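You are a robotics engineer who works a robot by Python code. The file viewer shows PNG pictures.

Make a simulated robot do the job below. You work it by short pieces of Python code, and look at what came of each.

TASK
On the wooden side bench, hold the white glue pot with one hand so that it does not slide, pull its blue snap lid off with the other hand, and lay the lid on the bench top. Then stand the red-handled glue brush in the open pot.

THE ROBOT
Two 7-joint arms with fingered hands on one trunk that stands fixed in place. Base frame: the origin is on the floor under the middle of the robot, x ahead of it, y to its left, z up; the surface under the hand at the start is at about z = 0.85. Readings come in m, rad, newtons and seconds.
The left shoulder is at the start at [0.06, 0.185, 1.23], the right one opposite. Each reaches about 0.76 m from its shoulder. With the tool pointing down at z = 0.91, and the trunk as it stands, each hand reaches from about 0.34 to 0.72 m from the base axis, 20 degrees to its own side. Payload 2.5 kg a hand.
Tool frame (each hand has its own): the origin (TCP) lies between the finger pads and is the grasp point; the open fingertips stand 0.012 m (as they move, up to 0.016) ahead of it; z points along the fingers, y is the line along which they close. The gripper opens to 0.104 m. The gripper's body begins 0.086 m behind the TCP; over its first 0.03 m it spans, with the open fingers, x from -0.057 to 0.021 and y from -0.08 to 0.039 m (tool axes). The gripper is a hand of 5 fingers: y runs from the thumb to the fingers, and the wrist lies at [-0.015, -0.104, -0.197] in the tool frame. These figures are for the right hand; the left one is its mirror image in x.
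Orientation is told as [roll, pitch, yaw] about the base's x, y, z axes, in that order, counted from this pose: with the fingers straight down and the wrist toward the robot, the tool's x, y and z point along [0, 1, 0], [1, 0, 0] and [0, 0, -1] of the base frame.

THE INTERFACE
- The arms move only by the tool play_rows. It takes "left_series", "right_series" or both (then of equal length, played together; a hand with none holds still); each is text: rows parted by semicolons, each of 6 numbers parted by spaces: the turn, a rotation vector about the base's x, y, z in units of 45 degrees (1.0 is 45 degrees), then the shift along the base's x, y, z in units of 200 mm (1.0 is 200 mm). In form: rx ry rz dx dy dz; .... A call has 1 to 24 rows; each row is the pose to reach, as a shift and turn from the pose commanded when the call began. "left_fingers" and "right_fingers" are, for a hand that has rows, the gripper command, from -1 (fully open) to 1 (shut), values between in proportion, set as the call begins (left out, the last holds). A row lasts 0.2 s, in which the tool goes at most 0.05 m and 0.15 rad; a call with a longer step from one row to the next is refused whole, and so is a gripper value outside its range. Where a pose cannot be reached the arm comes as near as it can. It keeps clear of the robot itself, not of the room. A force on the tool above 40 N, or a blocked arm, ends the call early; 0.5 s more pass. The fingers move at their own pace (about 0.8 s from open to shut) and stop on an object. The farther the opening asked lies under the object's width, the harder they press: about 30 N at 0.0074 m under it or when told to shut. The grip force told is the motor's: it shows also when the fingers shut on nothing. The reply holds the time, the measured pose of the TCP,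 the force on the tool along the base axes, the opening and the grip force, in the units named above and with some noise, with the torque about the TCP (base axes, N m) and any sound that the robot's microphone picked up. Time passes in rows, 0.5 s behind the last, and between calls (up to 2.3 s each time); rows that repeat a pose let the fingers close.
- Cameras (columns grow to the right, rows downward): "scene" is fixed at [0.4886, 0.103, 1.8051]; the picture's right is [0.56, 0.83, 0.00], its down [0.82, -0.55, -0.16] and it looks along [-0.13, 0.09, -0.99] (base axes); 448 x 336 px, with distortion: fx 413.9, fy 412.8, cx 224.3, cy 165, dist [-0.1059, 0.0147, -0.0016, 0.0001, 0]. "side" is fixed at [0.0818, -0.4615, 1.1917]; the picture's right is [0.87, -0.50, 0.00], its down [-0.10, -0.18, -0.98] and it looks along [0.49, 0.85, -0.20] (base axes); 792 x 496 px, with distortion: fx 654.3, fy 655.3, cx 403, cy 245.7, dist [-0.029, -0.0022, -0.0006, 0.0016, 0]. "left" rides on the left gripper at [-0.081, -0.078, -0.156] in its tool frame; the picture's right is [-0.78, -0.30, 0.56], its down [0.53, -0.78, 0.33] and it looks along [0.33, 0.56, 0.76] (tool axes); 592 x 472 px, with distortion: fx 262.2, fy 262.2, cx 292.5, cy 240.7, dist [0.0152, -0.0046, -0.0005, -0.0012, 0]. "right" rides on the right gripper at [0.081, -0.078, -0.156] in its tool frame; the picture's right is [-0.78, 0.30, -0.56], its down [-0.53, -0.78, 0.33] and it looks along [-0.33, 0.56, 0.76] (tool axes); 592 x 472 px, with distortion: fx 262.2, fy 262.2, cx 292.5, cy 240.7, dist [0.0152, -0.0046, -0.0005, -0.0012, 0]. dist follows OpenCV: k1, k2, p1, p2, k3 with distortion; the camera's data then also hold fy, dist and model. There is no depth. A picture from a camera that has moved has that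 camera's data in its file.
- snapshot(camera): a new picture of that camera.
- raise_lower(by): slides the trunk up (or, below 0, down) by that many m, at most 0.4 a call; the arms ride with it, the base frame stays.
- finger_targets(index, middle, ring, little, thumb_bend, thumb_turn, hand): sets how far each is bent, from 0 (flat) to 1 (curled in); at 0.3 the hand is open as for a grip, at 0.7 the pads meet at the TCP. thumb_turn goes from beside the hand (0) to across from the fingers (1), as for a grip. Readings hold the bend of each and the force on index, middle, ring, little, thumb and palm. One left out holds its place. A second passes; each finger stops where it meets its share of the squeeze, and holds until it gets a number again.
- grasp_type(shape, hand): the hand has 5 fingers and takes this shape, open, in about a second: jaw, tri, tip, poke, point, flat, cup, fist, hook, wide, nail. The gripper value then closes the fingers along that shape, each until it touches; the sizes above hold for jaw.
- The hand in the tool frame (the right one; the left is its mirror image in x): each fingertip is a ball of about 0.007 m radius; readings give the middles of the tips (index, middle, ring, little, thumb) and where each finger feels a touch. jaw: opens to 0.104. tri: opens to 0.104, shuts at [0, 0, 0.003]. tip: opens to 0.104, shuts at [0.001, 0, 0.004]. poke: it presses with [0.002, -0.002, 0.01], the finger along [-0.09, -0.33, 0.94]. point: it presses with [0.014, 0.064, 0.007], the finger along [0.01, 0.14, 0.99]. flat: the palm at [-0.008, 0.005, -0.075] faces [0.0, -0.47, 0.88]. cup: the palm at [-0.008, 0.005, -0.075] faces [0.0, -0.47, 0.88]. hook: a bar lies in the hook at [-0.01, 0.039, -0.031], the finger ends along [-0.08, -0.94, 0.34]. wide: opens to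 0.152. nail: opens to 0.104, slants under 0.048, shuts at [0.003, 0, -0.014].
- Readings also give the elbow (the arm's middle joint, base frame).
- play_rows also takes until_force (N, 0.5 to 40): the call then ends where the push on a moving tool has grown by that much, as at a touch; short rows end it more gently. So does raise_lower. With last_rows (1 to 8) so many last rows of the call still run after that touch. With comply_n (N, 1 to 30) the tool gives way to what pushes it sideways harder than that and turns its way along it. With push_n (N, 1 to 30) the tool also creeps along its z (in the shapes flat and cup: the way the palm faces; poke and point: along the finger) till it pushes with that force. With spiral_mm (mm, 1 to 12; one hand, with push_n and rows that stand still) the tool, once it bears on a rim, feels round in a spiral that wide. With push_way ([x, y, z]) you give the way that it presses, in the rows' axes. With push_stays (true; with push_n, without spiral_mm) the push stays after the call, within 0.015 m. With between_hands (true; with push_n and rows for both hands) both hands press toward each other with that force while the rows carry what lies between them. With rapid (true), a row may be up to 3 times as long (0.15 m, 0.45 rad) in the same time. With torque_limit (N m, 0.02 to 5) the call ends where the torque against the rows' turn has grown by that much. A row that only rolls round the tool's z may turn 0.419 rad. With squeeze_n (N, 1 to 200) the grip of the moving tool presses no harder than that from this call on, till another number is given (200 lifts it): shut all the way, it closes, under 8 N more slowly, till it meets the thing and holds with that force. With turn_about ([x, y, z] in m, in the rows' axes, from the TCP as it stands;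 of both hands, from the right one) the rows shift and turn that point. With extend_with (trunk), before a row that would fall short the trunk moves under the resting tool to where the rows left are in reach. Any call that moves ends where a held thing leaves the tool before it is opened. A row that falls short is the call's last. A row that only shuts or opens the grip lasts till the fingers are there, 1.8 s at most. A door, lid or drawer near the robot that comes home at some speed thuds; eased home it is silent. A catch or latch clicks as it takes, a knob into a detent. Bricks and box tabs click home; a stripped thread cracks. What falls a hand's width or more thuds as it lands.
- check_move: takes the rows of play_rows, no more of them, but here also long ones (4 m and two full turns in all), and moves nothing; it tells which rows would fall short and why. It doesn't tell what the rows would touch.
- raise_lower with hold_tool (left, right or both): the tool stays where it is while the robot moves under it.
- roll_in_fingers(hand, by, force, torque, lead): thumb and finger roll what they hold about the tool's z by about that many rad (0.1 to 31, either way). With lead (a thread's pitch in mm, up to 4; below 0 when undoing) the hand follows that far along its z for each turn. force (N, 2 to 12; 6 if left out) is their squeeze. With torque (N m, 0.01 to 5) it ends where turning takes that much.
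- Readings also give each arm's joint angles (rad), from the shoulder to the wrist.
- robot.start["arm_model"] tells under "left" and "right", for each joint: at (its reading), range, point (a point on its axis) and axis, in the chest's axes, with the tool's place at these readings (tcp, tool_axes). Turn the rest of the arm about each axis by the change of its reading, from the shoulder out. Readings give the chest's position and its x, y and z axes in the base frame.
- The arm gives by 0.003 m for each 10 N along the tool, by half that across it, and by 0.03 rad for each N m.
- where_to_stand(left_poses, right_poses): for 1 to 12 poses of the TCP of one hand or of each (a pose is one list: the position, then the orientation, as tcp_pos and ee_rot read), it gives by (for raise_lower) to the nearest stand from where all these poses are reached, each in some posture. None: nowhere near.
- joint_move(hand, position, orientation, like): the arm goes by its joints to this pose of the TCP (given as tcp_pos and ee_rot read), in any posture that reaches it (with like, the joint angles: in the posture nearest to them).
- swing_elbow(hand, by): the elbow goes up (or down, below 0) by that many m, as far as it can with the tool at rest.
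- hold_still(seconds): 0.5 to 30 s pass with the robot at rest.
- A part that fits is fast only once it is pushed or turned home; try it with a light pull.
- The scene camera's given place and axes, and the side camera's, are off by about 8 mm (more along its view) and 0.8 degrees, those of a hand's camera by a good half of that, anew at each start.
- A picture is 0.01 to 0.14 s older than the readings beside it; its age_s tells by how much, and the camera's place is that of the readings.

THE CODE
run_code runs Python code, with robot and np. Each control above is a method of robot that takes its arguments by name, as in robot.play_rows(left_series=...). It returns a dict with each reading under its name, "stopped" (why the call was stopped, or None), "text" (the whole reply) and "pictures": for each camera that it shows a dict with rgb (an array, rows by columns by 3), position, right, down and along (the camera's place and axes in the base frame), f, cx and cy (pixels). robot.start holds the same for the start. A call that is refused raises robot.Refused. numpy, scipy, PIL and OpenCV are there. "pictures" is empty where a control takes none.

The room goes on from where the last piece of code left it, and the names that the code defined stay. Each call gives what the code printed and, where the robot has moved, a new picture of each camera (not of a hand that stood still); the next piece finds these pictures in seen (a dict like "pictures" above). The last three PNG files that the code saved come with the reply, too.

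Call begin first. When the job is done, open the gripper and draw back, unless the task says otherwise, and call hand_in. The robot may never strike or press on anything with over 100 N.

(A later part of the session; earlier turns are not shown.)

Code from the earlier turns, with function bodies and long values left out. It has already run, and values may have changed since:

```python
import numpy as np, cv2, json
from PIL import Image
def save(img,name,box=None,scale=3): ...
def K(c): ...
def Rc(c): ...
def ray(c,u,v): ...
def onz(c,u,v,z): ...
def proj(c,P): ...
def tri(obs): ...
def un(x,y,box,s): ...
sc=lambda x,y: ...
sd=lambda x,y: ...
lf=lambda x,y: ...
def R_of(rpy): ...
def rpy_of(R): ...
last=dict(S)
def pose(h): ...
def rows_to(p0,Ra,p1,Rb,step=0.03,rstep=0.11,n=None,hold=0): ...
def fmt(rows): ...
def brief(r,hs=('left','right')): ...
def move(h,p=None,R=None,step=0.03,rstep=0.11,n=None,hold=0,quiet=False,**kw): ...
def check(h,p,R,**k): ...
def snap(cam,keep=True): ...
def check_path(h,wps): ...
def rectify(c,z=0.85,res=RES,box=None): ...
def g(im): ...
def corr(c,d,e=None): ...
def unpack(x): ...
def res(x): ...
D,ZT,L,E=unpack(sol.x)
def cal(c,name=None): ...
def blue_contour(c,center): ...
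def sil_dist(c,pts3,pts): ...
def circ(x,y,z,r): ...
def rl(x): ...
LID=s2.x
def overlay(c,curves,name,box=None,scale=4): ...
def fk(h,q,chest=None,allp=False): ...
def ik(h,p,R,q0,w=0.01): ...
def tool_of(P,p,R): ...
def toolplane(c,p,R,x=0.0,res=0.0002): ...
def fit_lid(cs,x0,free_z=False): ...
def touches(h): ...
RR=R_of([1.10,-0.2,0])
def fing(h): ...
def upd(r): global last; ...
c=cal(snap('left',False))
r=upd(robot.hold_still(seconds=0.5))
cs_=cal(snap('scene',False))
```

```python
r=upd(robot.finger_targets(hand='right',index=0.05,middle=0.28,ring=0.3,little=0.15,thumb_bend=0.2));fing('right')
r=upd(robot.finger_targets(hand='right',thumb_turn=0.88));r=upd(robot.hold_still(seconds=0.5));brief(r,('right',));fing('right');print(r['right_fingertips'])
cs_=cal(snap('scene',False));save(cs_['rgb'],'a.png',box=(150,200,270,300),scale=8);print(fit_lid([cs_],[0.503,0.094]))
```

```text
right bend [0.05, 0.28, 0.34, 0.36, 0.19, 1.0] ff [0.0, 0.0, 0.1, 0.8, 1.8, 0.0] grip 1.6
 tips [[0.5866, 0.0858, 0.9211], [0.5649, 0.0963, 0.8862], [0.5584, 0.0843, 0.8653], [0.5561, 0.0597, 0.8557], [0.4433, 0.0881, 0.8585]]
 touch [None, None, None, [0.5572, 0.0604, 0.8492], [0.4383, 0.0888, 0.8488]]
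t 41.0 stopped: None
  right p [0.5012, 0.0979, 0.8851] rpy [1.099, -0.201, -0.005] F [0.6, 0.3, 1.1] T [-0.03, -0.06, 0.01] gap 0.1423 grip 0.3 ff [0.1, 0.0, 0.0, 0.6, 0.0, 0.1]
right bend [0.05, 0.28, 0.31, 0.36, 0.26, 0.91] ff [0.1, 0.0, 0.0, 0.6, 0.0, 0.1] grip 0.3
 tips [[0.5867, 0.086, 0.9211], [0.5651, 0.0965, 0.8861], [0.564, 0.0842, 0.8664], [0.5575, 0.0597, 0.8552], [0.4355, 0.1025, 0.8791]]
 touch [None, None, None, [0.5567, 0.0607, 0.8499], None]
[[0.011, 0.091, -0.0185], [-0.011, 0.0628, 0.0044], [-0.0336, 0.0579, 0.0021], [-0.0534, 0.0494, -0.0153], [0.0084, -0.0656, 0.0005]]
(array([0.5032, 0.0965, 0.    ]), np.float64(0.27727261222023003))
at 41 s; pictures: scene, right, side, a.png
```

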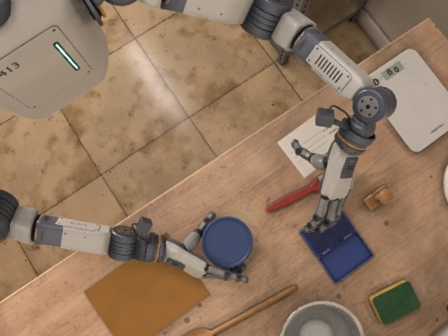

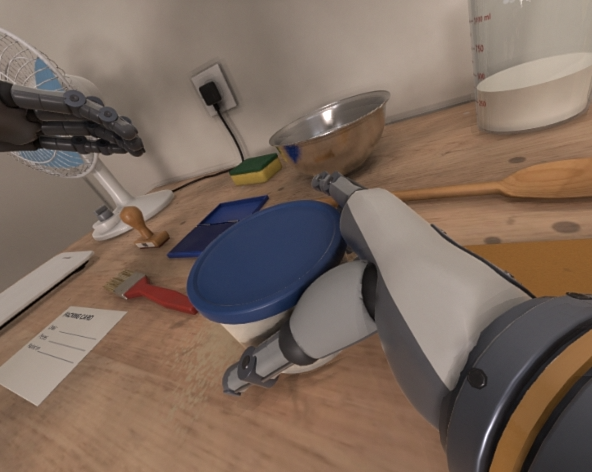

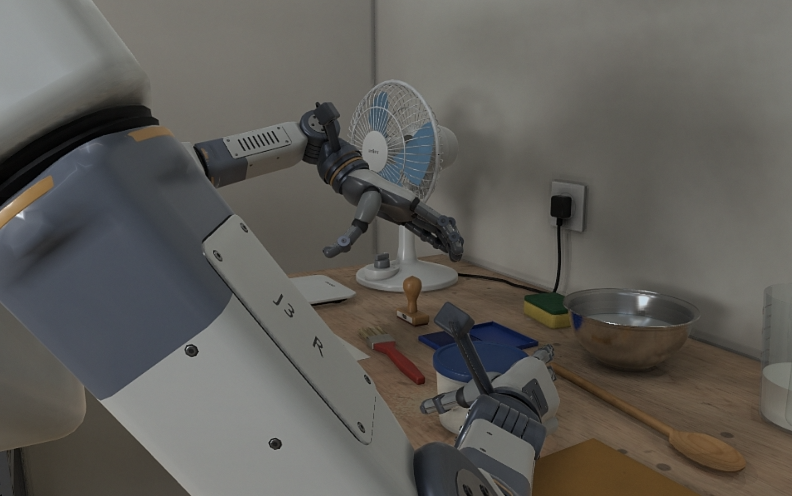

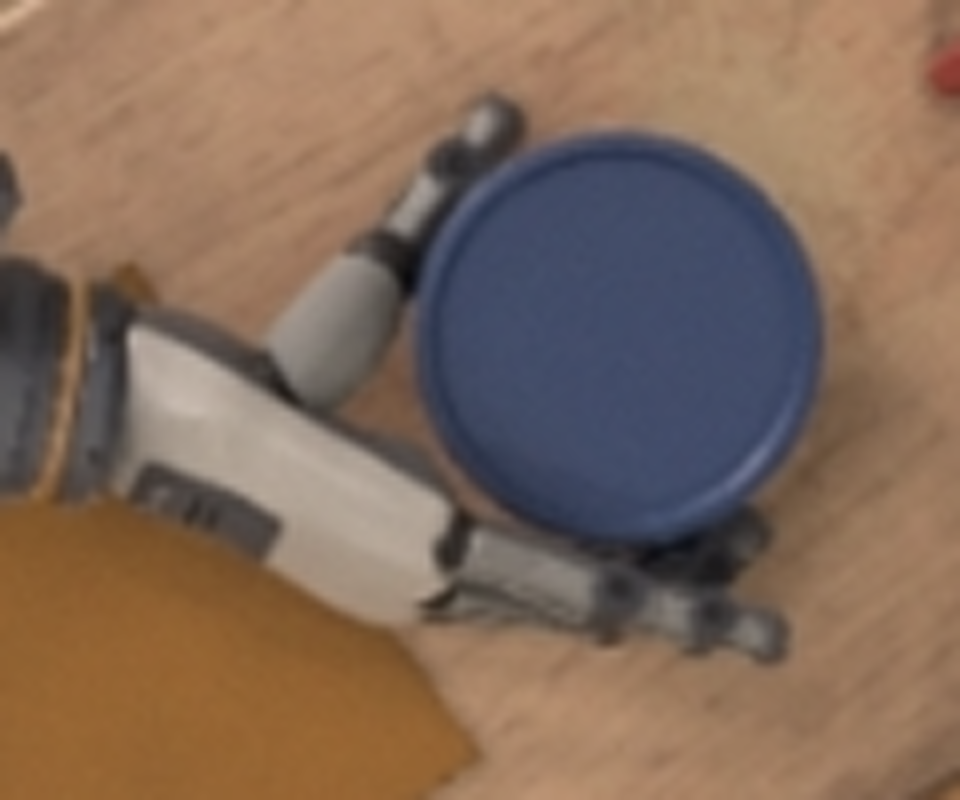

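```python
r=upd(robot.finger_targets(hand='right',thumb_turn=0.92))
r=move('right',[0.5035,0.0975,0.8885],RR,n=3,hold=2,squeeze_n=10);fing('right')
r=upd(robot.finger_targets(hand='right',middle=0.7,ring=0.7,thumb_bend=0.7))
r=upd(robot.hold_still(seconds=1.5));brief(r,('right',));fing('right')
cs_=cal(snap('scene',False));save(cs_['rgb'],'a.png',box=(150,200,270,300),scale=8);print(fit_lid([cs_],[0.503,0.094]))
c=cal(snap('left',False)); save(c['rgb'],'b.png',box=(320,130,520,290),scale=5)
```

```text
t 43.8 stopped: None
  right p [0.5033, 0.0966, 0.887] rpy [1.099, -0.203, 0.005] F [-0.8, 0.1, -1.4] T [0.04, -0.05, 0.03] gap 0.1424 grip 0.3 ff [0.0, 0.0, 0.1, 0.0, 0.8, 0.0]
right bend [0.05, 0.28, 0.3, 0.34, 0.28, 0.88] ff [0.0, 0.0, 0.1, 0.0, 0.8, 0.0] grip 0.3
 tips [[0.5888, 0.0855, 0.9232], [0.5672, 0.0958, 0.8881], [0.5658, 0.084, 0.8738], [0.5629, 0.0616, 0.8638], [0.4363, 0.1031, 0.8857]]
 touch [None, None, None, None, [0.4601, 0.062, 0.916]]
t 46.6 stopped: None
  right p [0.5035, 0.0963, 0.8886] rpy [1.1, -0.206, 0.006] F [-0.4, -0.6, 1.9] T [0.03, -0.15, 0.01] gap 0.1326 grip 7.3 ff [0.0, 3.0, 4.0, 0.1, 7.4, 0.0]
right bend [0.05, 0.35, 0.4, 0.16, 0.33, 0.9] ff [0.0, 3.0, 4.0, 0.1, 7.4, 0.0] grip 7.3
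 tips [[0.5889, 0.0853, 0.925], [0.5572, 0.0958, 0.8853], [0.5529, 0.0855, 0.8676], [0.5753, 0.0499, 0.8709], [0.4467, 0.1055, 0.889]]
 touch [None, [0.5523, 0.0944, 0.8868], [0.5475, 0.087, 0.8676], None, [0.4578, 0.0829, 0.8994]]
(array([0.5048, 0.0981, 0.    ]), np.float64(0.3981610914084257))
at 47 s; pictures: scene, right, side, a.png, b.png
```

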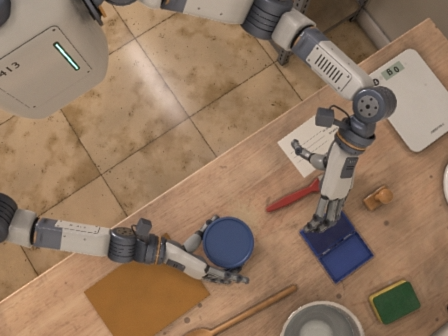

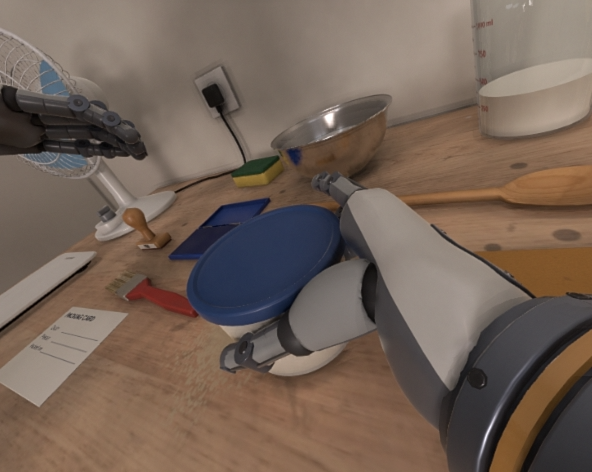

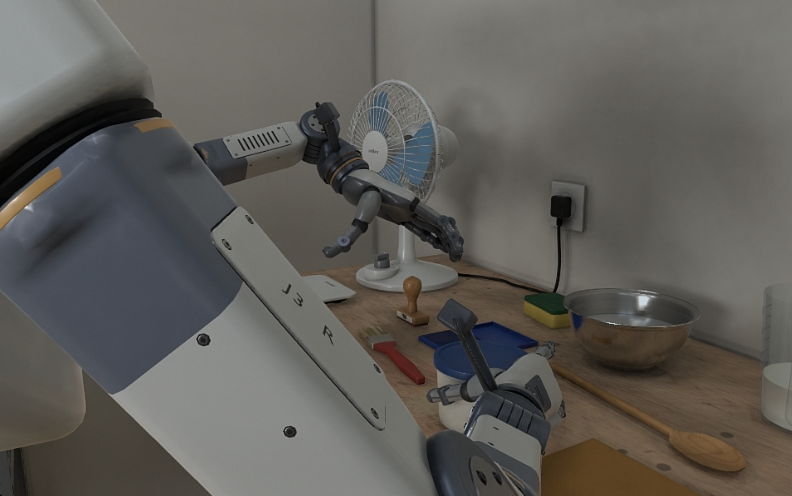

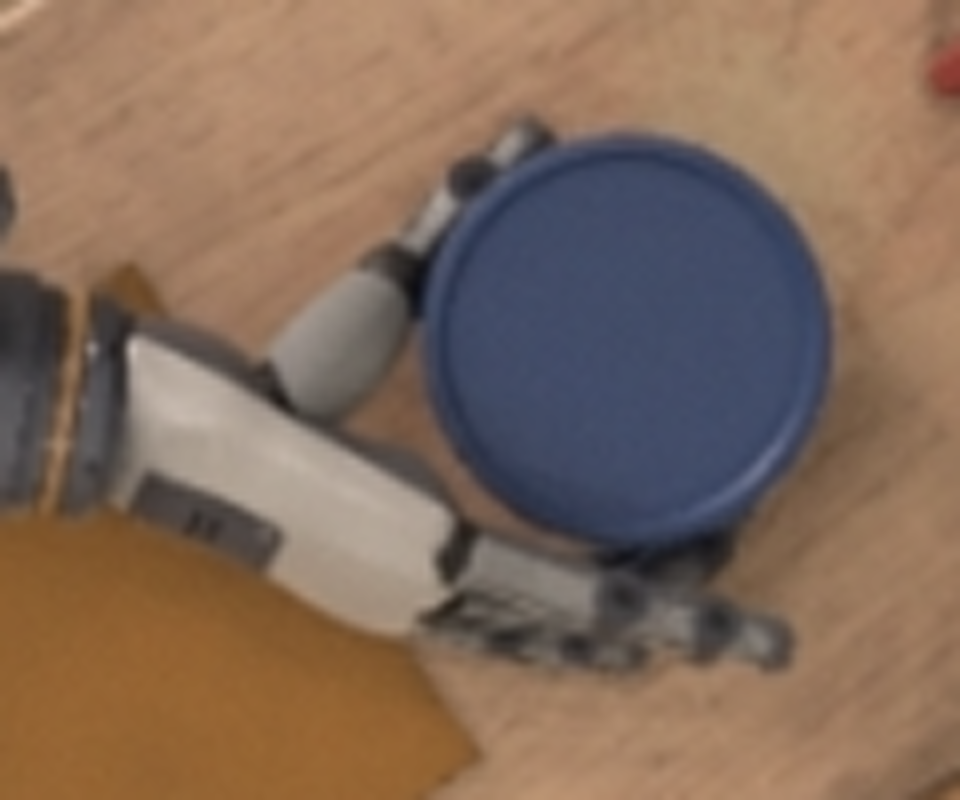

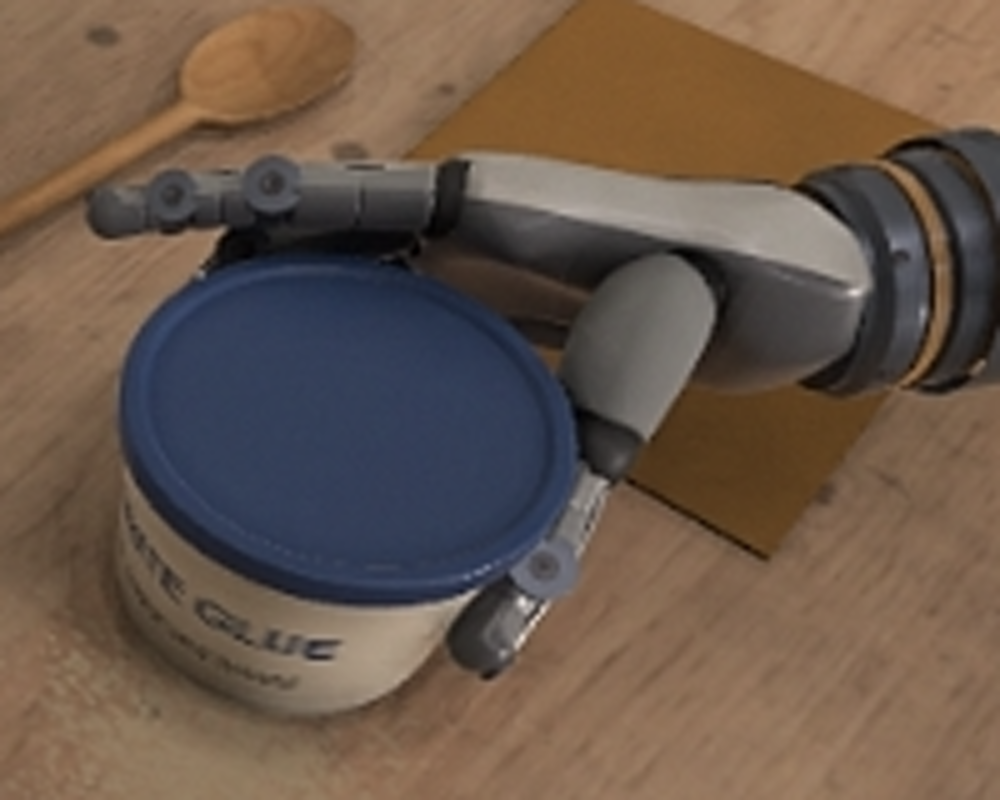

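```python
r=upd(robot.finger_targets(hand='right',middle=0.31,ring=0.35,thumb_bend=0.24))
r=upd(robot.finger_targets(hand='right',thumb_turn=0.96));r=upd(robot.hold_still(seconds=0.7));fing('right')
r=upd(robot.finger_targets(hand='right',middle=0.7,ring=0.7,thumb_bend=0.7))
r=upd(robot.hold_still(seconds=1.5));brief(r,('right',));fing('right')
cs_=cal(snap('scene',False));save(cs_['rgb'],'a.png',box=(150,200,270,300),scale=8);print(fit_lid([cs_],[0.503,0.094]))
c=cal(snap('left',False)); save(c['rgb'],'b.png',box=(320,130,520,290),scale=5)
```

```text
right bend [0.05, 0.31, 0.35, 0.16, 0.21, 0.93] ff [0.0, 0.0, 0.0, 0.0, 0.0, 0.0] grip 0.1
 tips [[0.5892, 0.0854, 0.9242], [0.5627, 0.096, 0.8887], [0.5613, 0.0851, 0.8737], [0.5758, 0.051, 0.8718], [0.4386, 0.0988, 0.8804]]
t 52.2 stopped: None
  right p [0.5049, 0.0969, 0.8891] rpy [1.101, -0.202, 0.005] F [-0.9, 0.4, 3.0] T [-0.07, 0.06, 0.01] gap 0.1323 grip 8.6 ff [0.0, 5.2, 3.3, 0.1, 8.6, 0.1]
right bend [0.05, 0.34, 0.4, 0.16, 0.33, 0.98] ff [0.0, 5.2, 3.3, 0.1, 8.6, 0.1] grip 8.6
 tips [[0.5905, 0.0858, 0.9252], [0.5597, 0.0961, 0.8869], [0.5549, 0.0826, 0.8687], [0.5771, 0.0514, 0.8728], [0.4524, 0.0998, 0.8769]]
 touch [None, [0.5538, 0.0953, 0.8868], [0.5512, 0.0853, 0.8691], None, [0.4589, 0.0824, 0.8902]]
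(array([0.5058, 0.0979, 0.    ]), np.float64(0.4159792588648372))
at 52 s; pictures: scene, side, a.png, b.png
```

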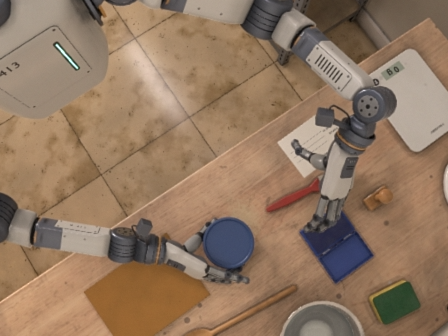

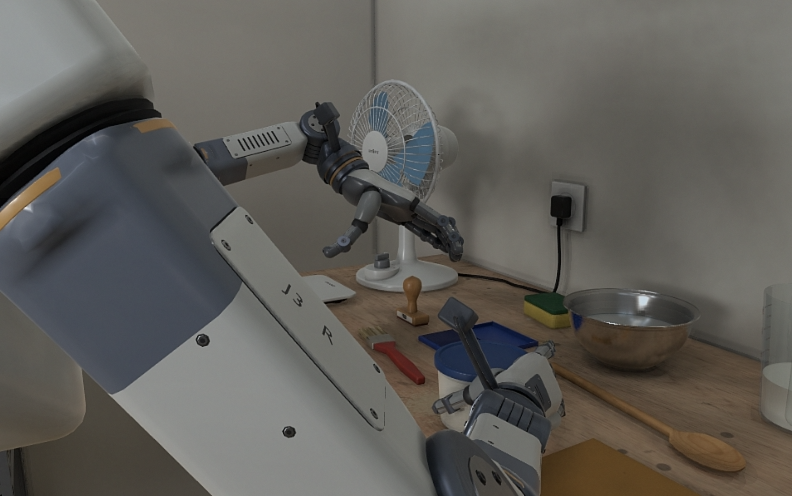

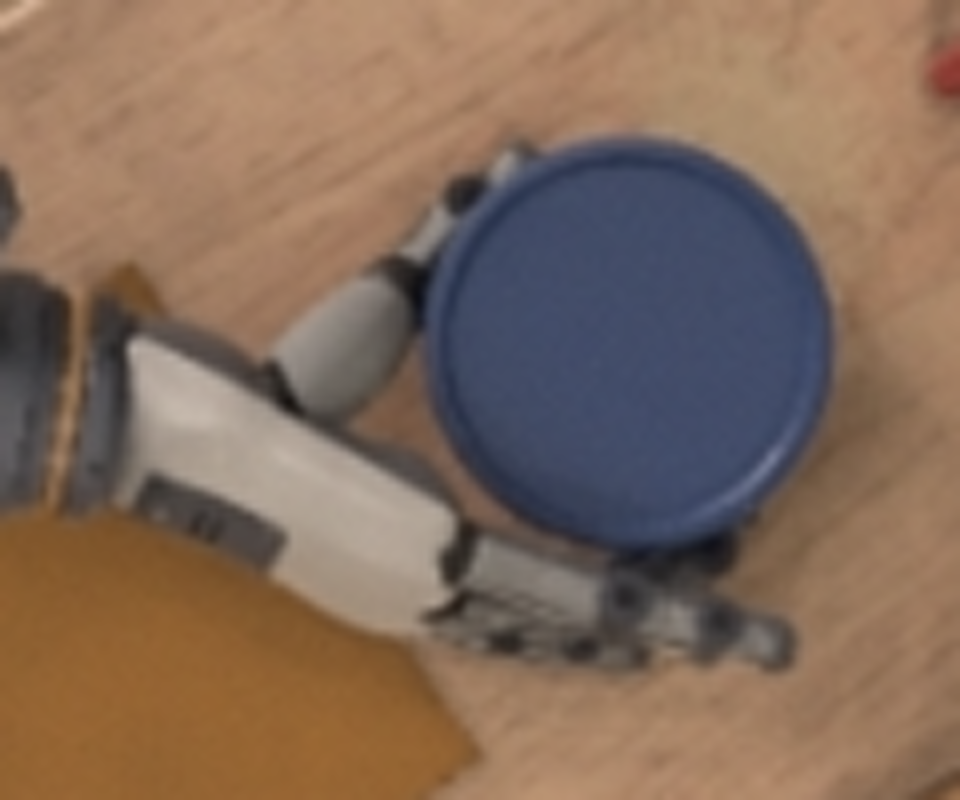

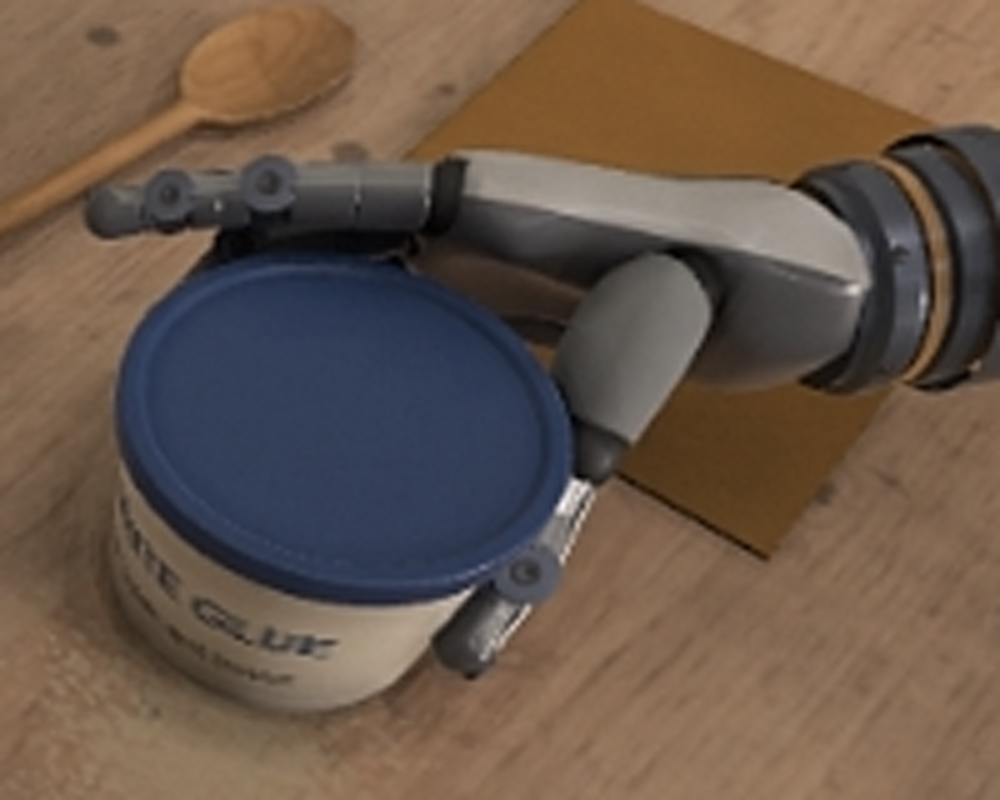

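```python
Z='0 0 0 0 0 0'
def still(h,n=4,**kw):
    r=upd(robot.play_rows(**{h+'_series':'; '.join([Z]*n)},**kw)); brief(r,(h,)); return r
r=still('right',4,squeeze_n=18);fing('right')
r=still('right',5,squeeze_n=30);fing('right')
cl,cr,cs_=[cal(snap(n,False)) for n in('left','right','scene')]
print(fit_lid([cs_],[0.503,0.094]),fit_lid([cl,cs_],[0.503,0.094],True))
save(cl['rgb'],'b.png',box=(320,130,520,290),scale=5)
```

```text
t 53.0 stopped: None
  right p [0.5048, 0.0967, 0.8888] rpy [1.096, -0.2, 0.005] F [-0.2, 0.5, 2.3] T [-0.01, 0.07, -0.01] gap 0.1331 grip 9.3 ff [0.0, 5.6, 3.7, 0.0, 9.3, 0.1]
right bend [0.05, 0.34, 0.4, 0.16, 0.33, 0.98] ff [0.0, 5.6, 3.7, 0.0, 9.3, 0.1] grip 9.3
 tips [[0.5904, 0.0857, 0.9248], [0.5596, 0.0958, 0.8865], [0.5547, 0.0823, 0.8684], [0.5769, 0.0511, 0.8725], [0.451, 0.0994, 0.8764]]
 touch [None, [0.5536, 0.0954, 0.8874], [0.5504, 0.0849, 0.8692], None, [0.46, 0.0817, 0.8895]]
t 54.1 stopped: None
  right p [0.5041, 0.0974, 0.8888] rpy [1.1, -0.202, 0.001] F [-0.5, 0.5, 2.0] T [-0.03, 0.07, -0.06] gap 0.1332 grip 9.1 ff [0.1, 5.5, 3.7, 0.0, 9.2, 0.0]
right bend [0.05, 0.34, 0.4, 0.16, 0.33, 0.98] ff [0.1, 5.5, 3.7, 0.0, 9.2, 0.0] grip 9.1
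 tips [[0.5896, 0.086, 0.9249], [0.5589, 0.0964, 0.8866], [0.554, 0.0829, 0.8684], [0.5761, 0.0516, 0.8725], [0.4503, 0.1003, 0.8763]]
 touch [None, [0.5539, 0.096, 0.8873], [0.5496, 0.0852, 0.8685], None, [0.4588, 0.0833, 0.8894]]
(array([0.5057, 0.0979, 0.    ]), np.float64(0.33988488493557156)) (array([0.5041, 0.0988, 0.0017]), np.float64(0.43831126417812527))
at 54 s; pictures: scene, side, b.png
```

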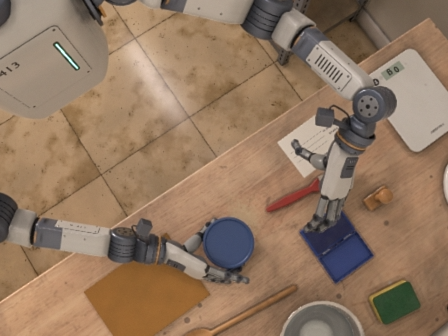

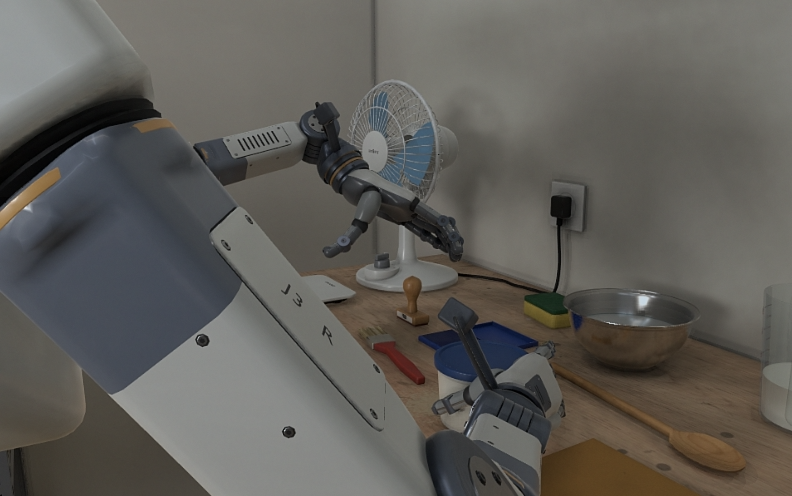

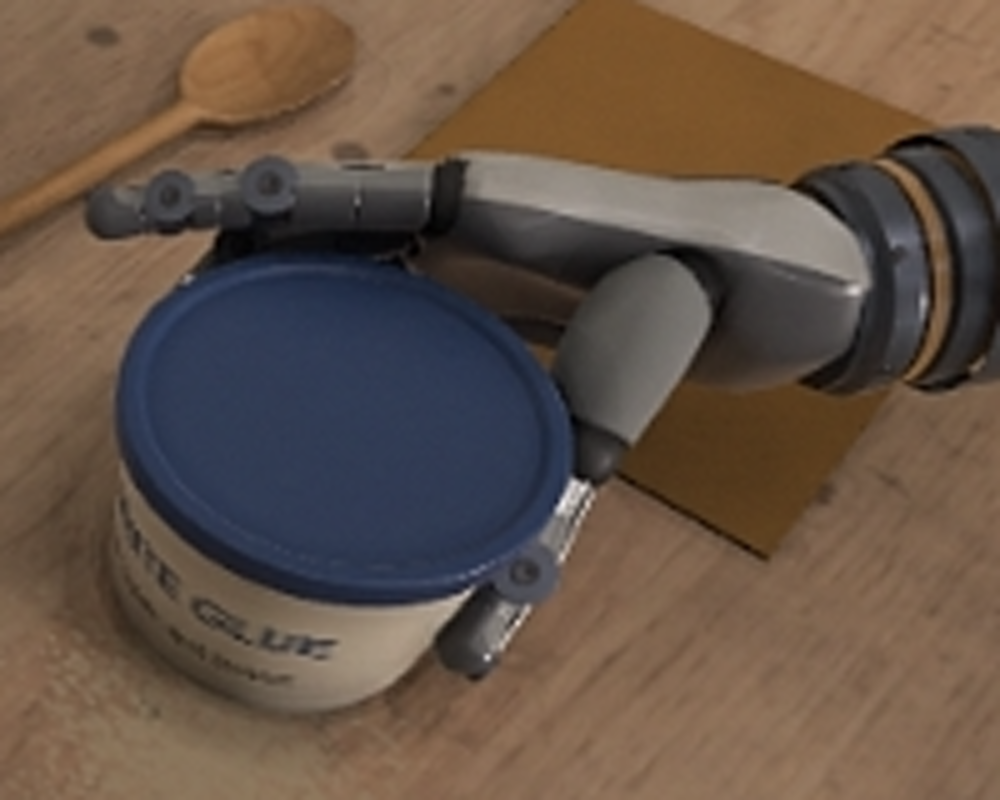

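```python
r=upd(robot.finger_targets(hand='right',middle=0.75,ring=0.75,thumb_bend=0.75))
r=upd(robot.hold_still(seconds=1.0));brief(r,('right',));fing('right')
cl,cr,cs_=[cal(snap(n,False)) for n in('left','right','scene')]
print(fit_lid([cs_],[0.503,0.094]),fit_lid([cl,cs_],[0.503,0.094],True))
save(cl['rgb'],'b.png',box=(320,130,520,290),scale=5)
x=fit_lid([cs_],[0.503,0.094])[0]
overlay(cr,[circ(x[0],x[1],LID[2],LID[4]),circ(x[0],x[1],LID[3],LID[4]),circ(x[0],x[1],ZT+0.003,0.047)],'a.png',box=(160,170,400,400),scale=4)
```

```text
t 56.1 stopped: None
  right p [0.5044, 0.0987, 0.8906] rpy [1.101, -0.191, 0.002] F [-0.2, 2.1, 2.4] T [0.01, 0.26, -0.11] gap 0.1357 grip 12.4 ff [0.0, 6.4, 6.0, 0.0, 11.7, 0.1]
right bend [0.05, 0.38, 0.43, 0.16, 0.38, 0.99] ff [0.0, 6.4, 6.0, 0.0, 11.7, 0.1] grip 12.4
 tips [[0.5903, 0.0874, 0.9257], [0.5528, 0.098, 0.8899], [0.551, 0.0862, 0.8722], [0.5762, 0.053, 0.8735], [0.4474, 0.0975, 0.8773]]
 touch [None, [0.5493, 0.0965, 0.8884], [0.5465, 0.0869, 0.8726], None, [0.4534, 0.0981, 0.8782]]
(array([0.5   , 0.0964, 0.    ]), np.float64(0.4114930156515868)) (array([0.4985, 0.0971, 0.0021]), np.float64(0.4495983385317004))
at 56 s; pictures: scene, side, b.png, a.png
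```

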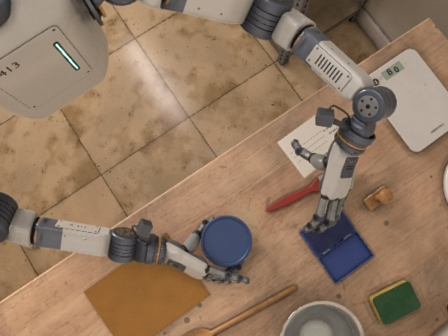

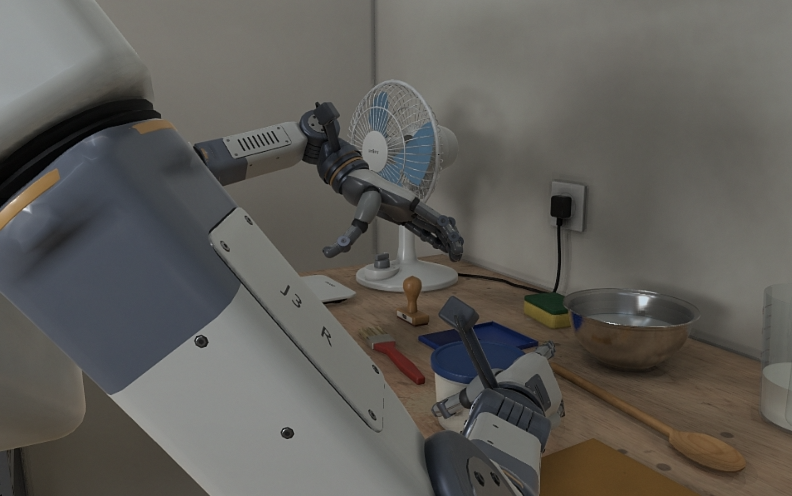

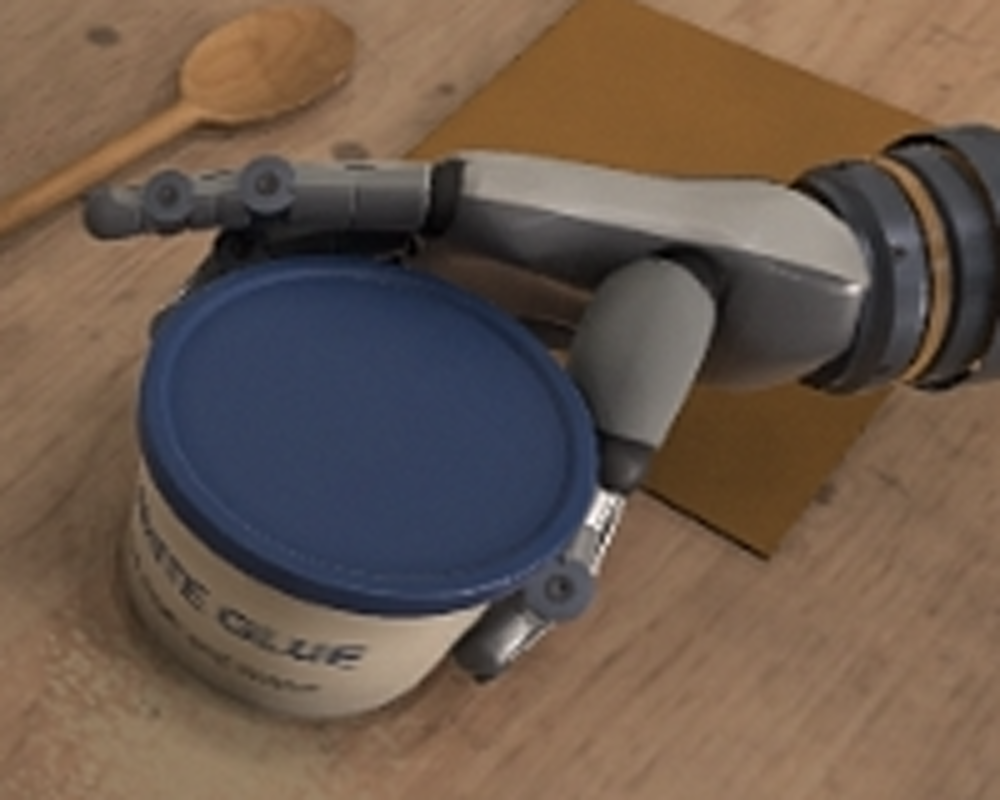

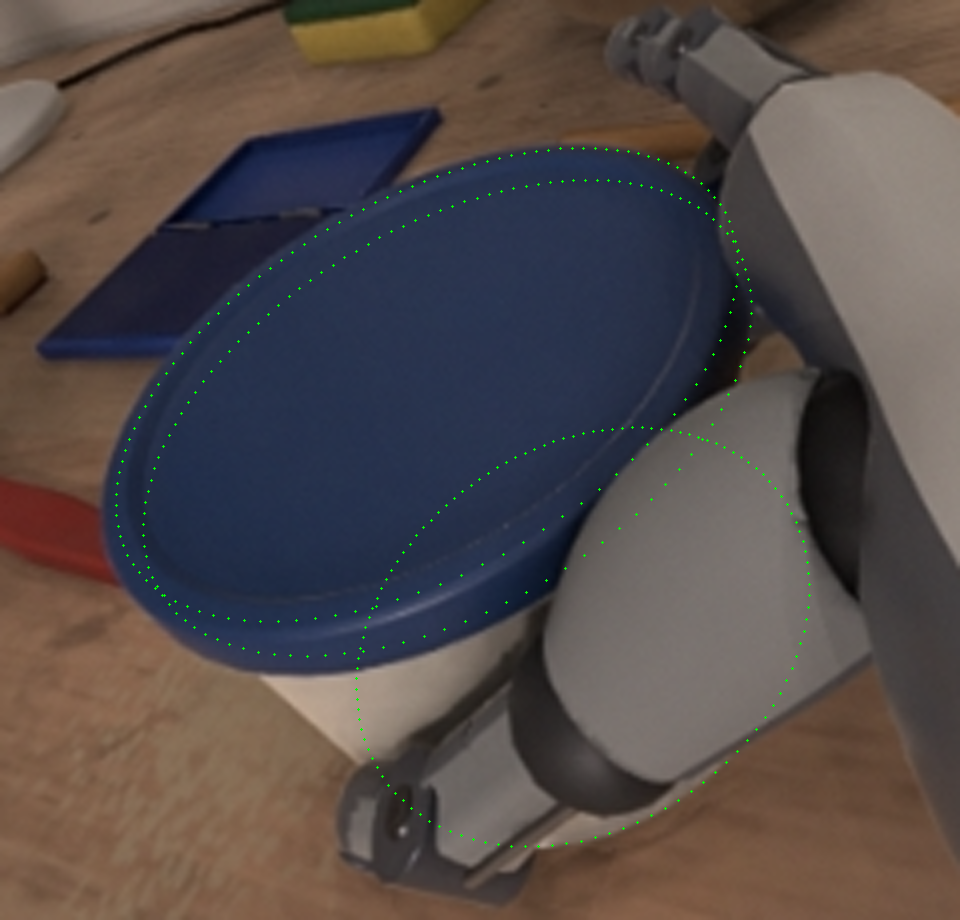

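```python
r=still('right',2,squeeze_n=50)
r=upd(robot.finger_targets(hand='right',middle=0.8,ring=0.8,thumb_bend=0.8))
r=upd(robot.hold_still(seconds=1.0));brief(r,('right',));fing('right')
cl,cr,cs_=[cal(snap(n,False)) for n in('left','right','scene')]
print(fit_lid([cs_],[0.503,0.094]),fit_lid([cl,cs_],[0.503,0.094],True))
save(cl['rgb'],'b.png',box=(320,130,520,290),scale=5)
save(cs_['rgb'],'a.png',box=(150,200,270,300),scale=8)
```

```text
t 57.0 stopped: None
  right p [0.5054, 0.0962, 0.8877] rpy [1.098, -0.197, 0.003] F [0.1, -0.1, 0.6] T [-0.01, 0.16, -0.05] gap 0.1356 grip 11.5 ff [0.1, 6.3, 5.7, 0.0, 11.3, 0.1]
t 58.9 stopped: None
  right p [0.5041, 0.0981, 0.8908] rpy [1.105, -0.19, 0.002] F [-1.3, 0.5, 4.0] T [0.03, 0.39, -0.07] gap 0.138 grip 15.3 ff [0.0, 7.5, 8.0, 0.0, 15.9, 0.0]
right bend [0.05, 0.4, 0.45, 0.16, 0.38, 0.99] ff [0.0, 7.5, 8.0, 0.0, 15.9, 0.0] grip 15.3
 tips [[0.5901, 0.0867, 0.9258], [0.5519, 0.0973, 0.8877], [0.5483, 0.0862, 0.871], [0.576, 0.0525, 0.8734], [0.4458, 0.0959, 0.8759]]
 touch [None, [0.5464, 0.097, 0.8884], [0.543, 0.0876, 0.8723], None, [0.4509, 0.0978, 0.8767]]
(array([0.498 , 0.0974, 0.    ]), np.float64(0.3610978134556717)) (array([0.4965, 0.0983, 0.0023]), np.float64(0.4503170805920149))
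at 59 s; pictures: scene, side, b.png, a.png
```

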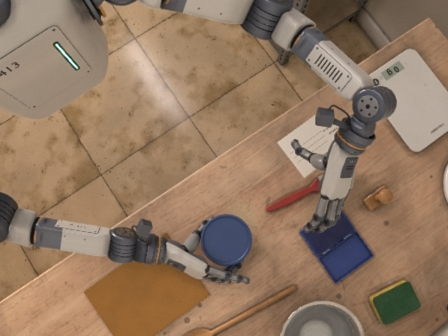

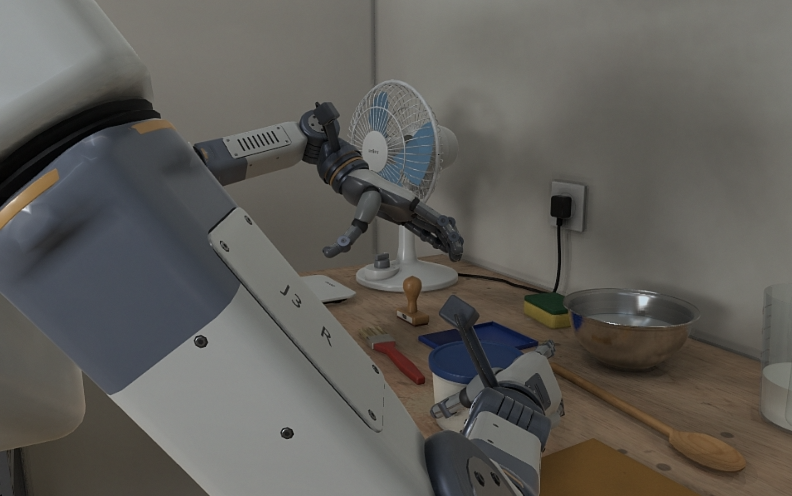

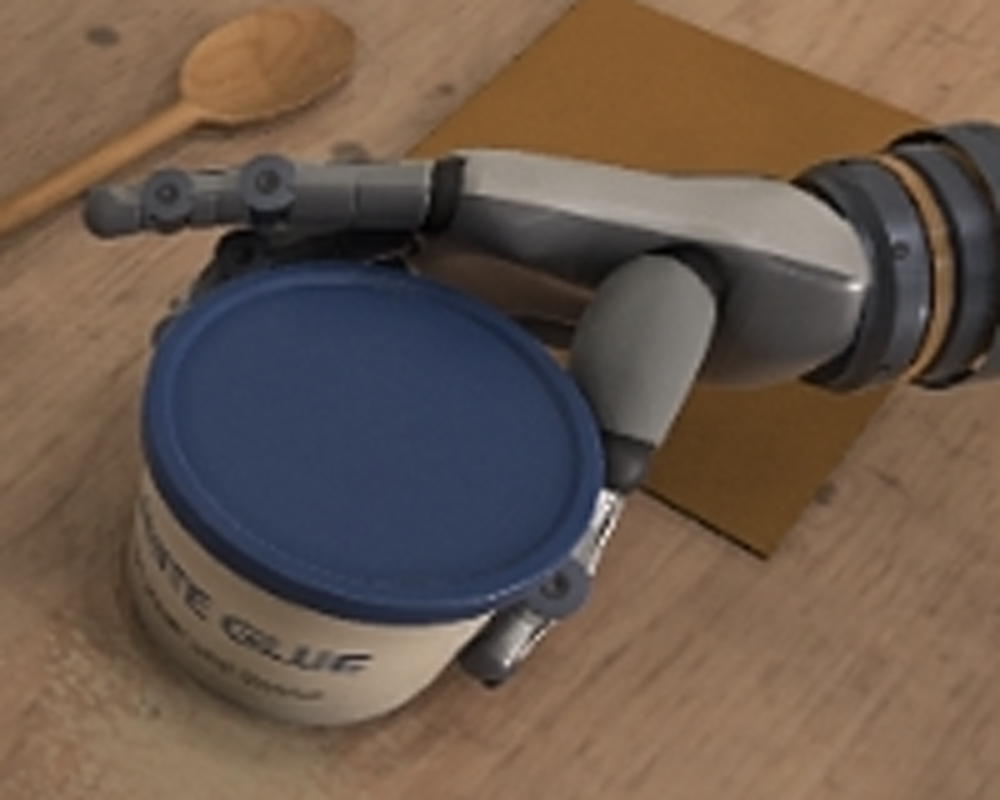

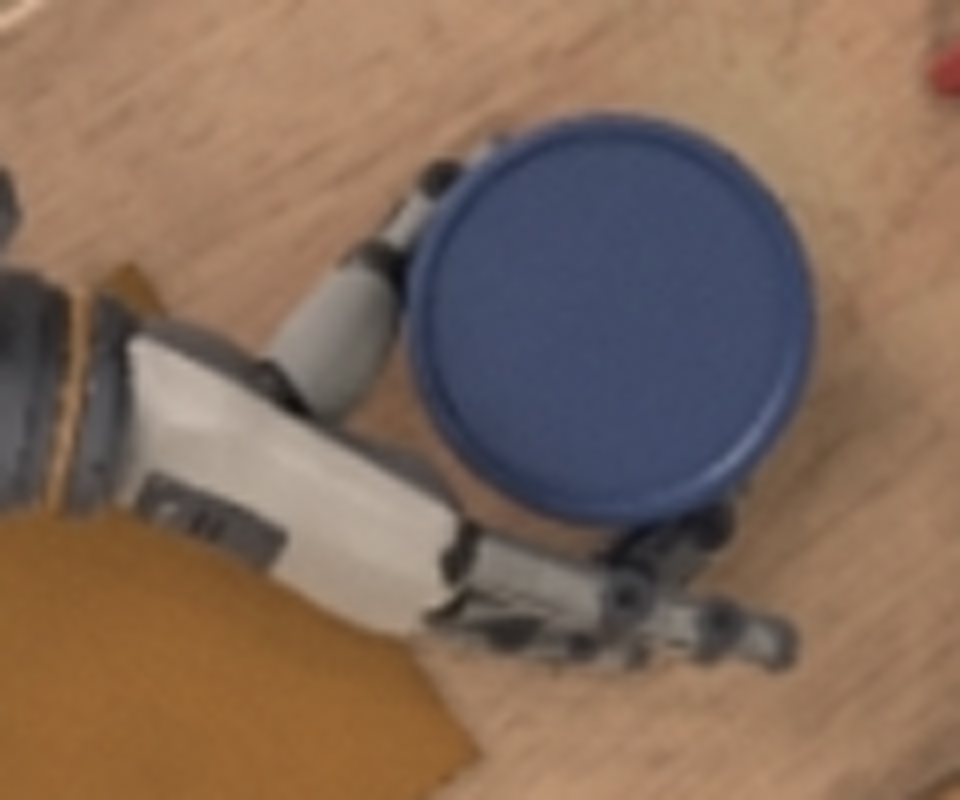

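```python
RL=R_of([0,0,0.15]); PC=np.array([0.4975,0.0978])
check_path('left',[([0.4975,0.2,1.0],RL),([PC[0],PC[1]+0.002,0.97],RL),([PC[0],PC[1]+0.002,0.92],RL)])
r=move('left',[0.4975,0.19,1.0],RL,hold=0)
r=move('left',[PC[0],PC[1]+0.002,0.975],RL,step=0.015,hold=3,left_fingers=-0.43)
fing('left');print(r['left_fingertips'],r['left_joint angles'],r['left_elbow'])
cl,cr,csd=[cal(snap(n,False)) for n in('left','right','side')]
p,R=pose('left')
Image.fromarray(toolplane(csd,p,R,x=0.0)).save('a.png')
Image.fromarray(toolplane(cr,p,R,x=0.0)).save('b.png')
brief(r)
```

```text
every row is in reach
left fingertips at the last pose, as now bent (base frame): [[0.581, 0.104, 0.933], [0.58, 0.121, 0.933], [0.577, 0.138, 0.936], [0.567, 0.154, 0.955], [0.416, 0.085, 0.934]]
t 60.9 stopped: None
  left p [0.4977, 0.1869, 0.9995] rpy [-0.004, 0.0, 0.156] F [-0.3, 0.0, -0.1] T [0.04, 0.0, -0.01] gap 0.1519 grip 0.0 ff [0.0, 0.1, 0.0, 0.0, 0.0, 0.1]
t 62.9 stopped: None
  left p [0.4992, 0.1001, 0.9744] rpy [-0.003, 0.001, 0.151] F [0.1, -0.5, 0.6] T [0.01, -0.01, -0.01] gap 0.1099 grip 0.1 ff [0.0, 0.1, 0.0, 0.0, 0.0, 0.0]
left bend [0.29, 0.29, 0.28, 0.28, 0.38, 0.97] ff [0.0, 0.1, 0.0, 0.0, 0.0, 0.0] grip 0.1
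 tips [[0.5599, 0.104, 0.972], [0.559, 0.1201, 0.9723], [0.5564, 0.1369, 0.9748], [0.551, 0.1512, 0.9946], [0.4386, 0.0909, 0.9748]]
[[-0.0053, 0.0606, 0.0024], [0.0108, 0.0621, 0.002], [0.0278, 0.0621, -0.0005], [0.0427, 0.0589, -0.0204], [0.0, -0.0613, -0.0003]] [0.883, 0.513, -0.92, 1.855, 0.45, -1.656, 1.052] [0.2543, 0.3066, 1.0859]
t 62.9 stopped: None
  left p [0.4992, 0.1001, 0.9744] rpy [-0.003, 0.001, 0.151] F [0.1, -0.5, 0.6] T [0.01, -0.01, -0.01] gap 0.1099 grip 0.1 ff [0.0, 0.1, 0.0, 0.0, 0.0, 0.0]
  right p [0.5041, 0.0981, 0.891] rpy [1.106, -0.191, 0.002] F [-1.3, 0.2, 3.8] T [0.0, 0.38, -0.06] gap 0.1379 grip 15.9 ff [0.0, 7.8, 8.1, 0.0, 15.7, 0.0]
at 63 s; pictures: scene, left, side, a.png, b.png
```

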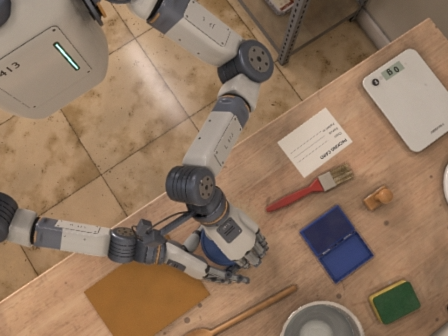

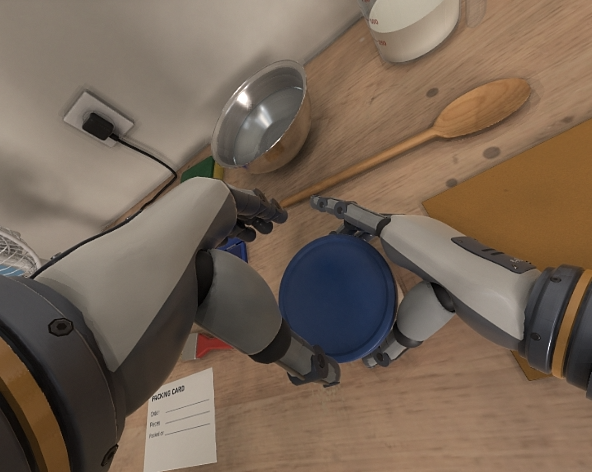

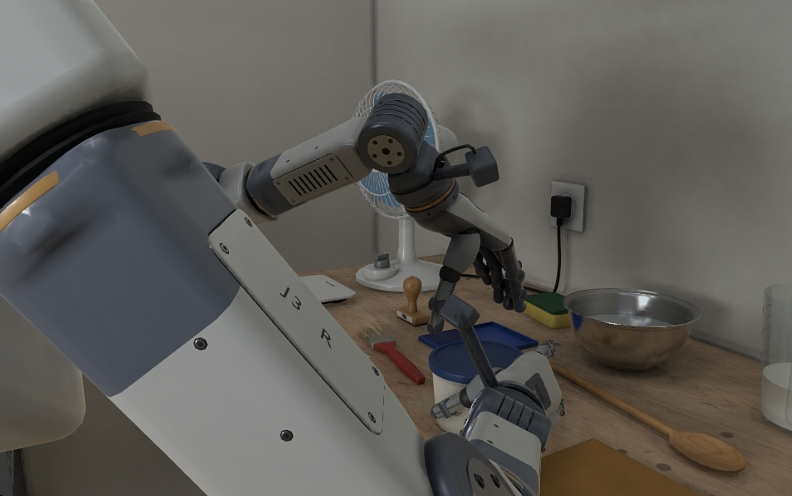

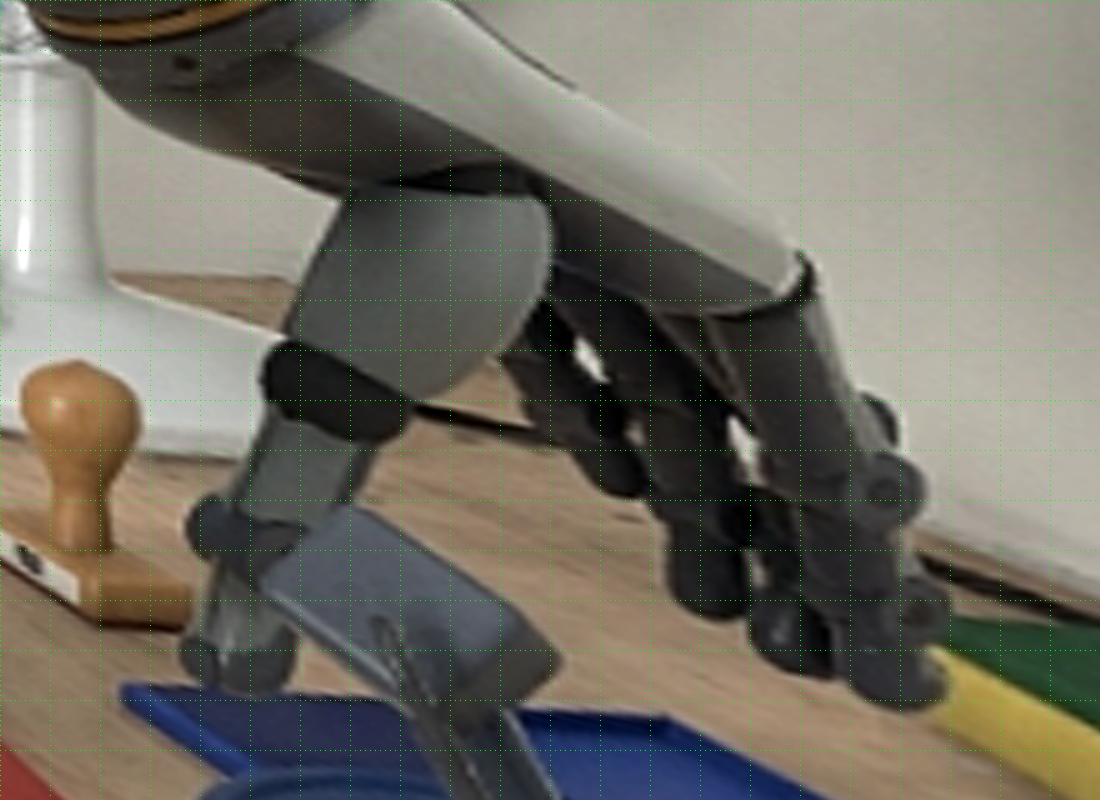

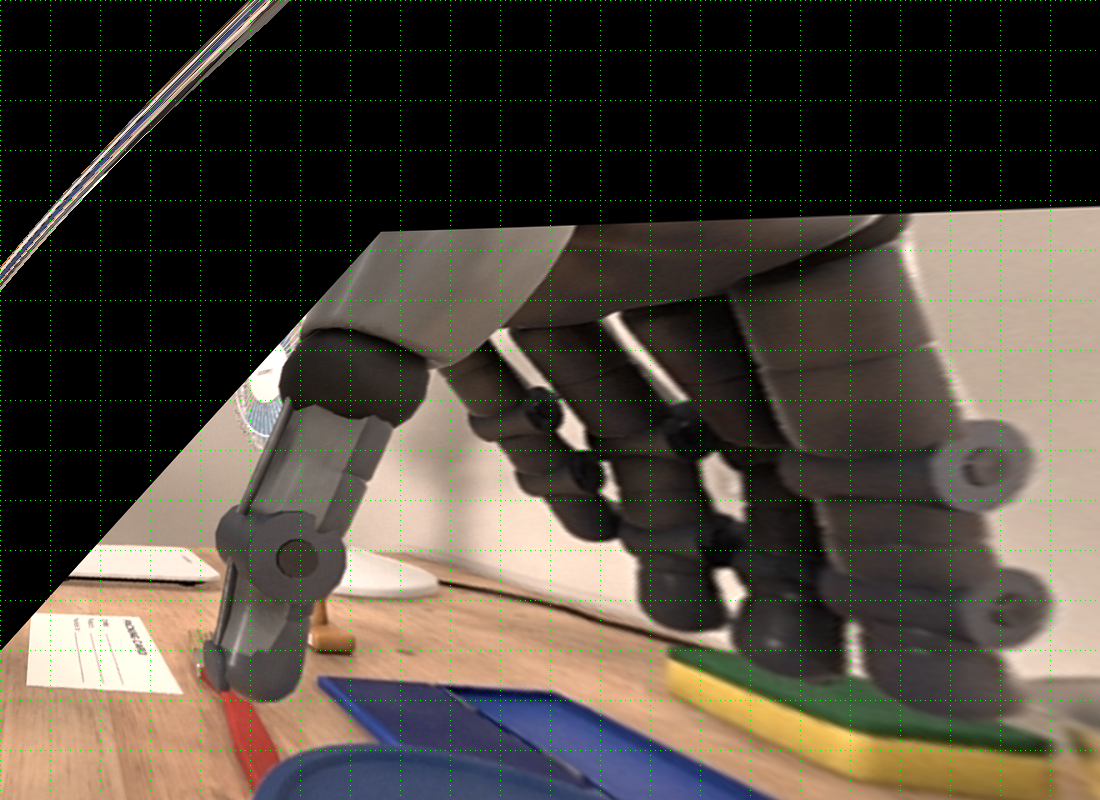

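```python
print(fit_lid([cl],[0.497,0.098]),fit_lid([cr],[0.497,0.098]),fit_lid([cl,cr],[0.497,0.098],True))
x=fit_lid([cl,cr],[0.497,0.098],True)[0]
cvs=[circ(x[0],x[1],LID[2]+x[2],LID[4]),circ(x[0],x[1],LID[3]+x[2],LID[4])]
overlay(cl,cvs,'a.png',box=(260,210,430,390),scale=5)
overlay(cr,cvs,'b.png',box=(160,170,400,400),scale=4)
overlay(csd,cvs,'c.png',box=(410,320,560,430),scale=6)
```

```text
(array([0.4991, 0.0991, 0.    ]), np.float64(0.9130068493944457)) (array([0.4985, 0.0948, 0.    ]), np.float64(3.2047036505334603)) (array([0.4971, 0.097 , 0.0033]), np.float64(3.3345938856694204))
at 63 s; pictures: a.png, b.png, c.png
```

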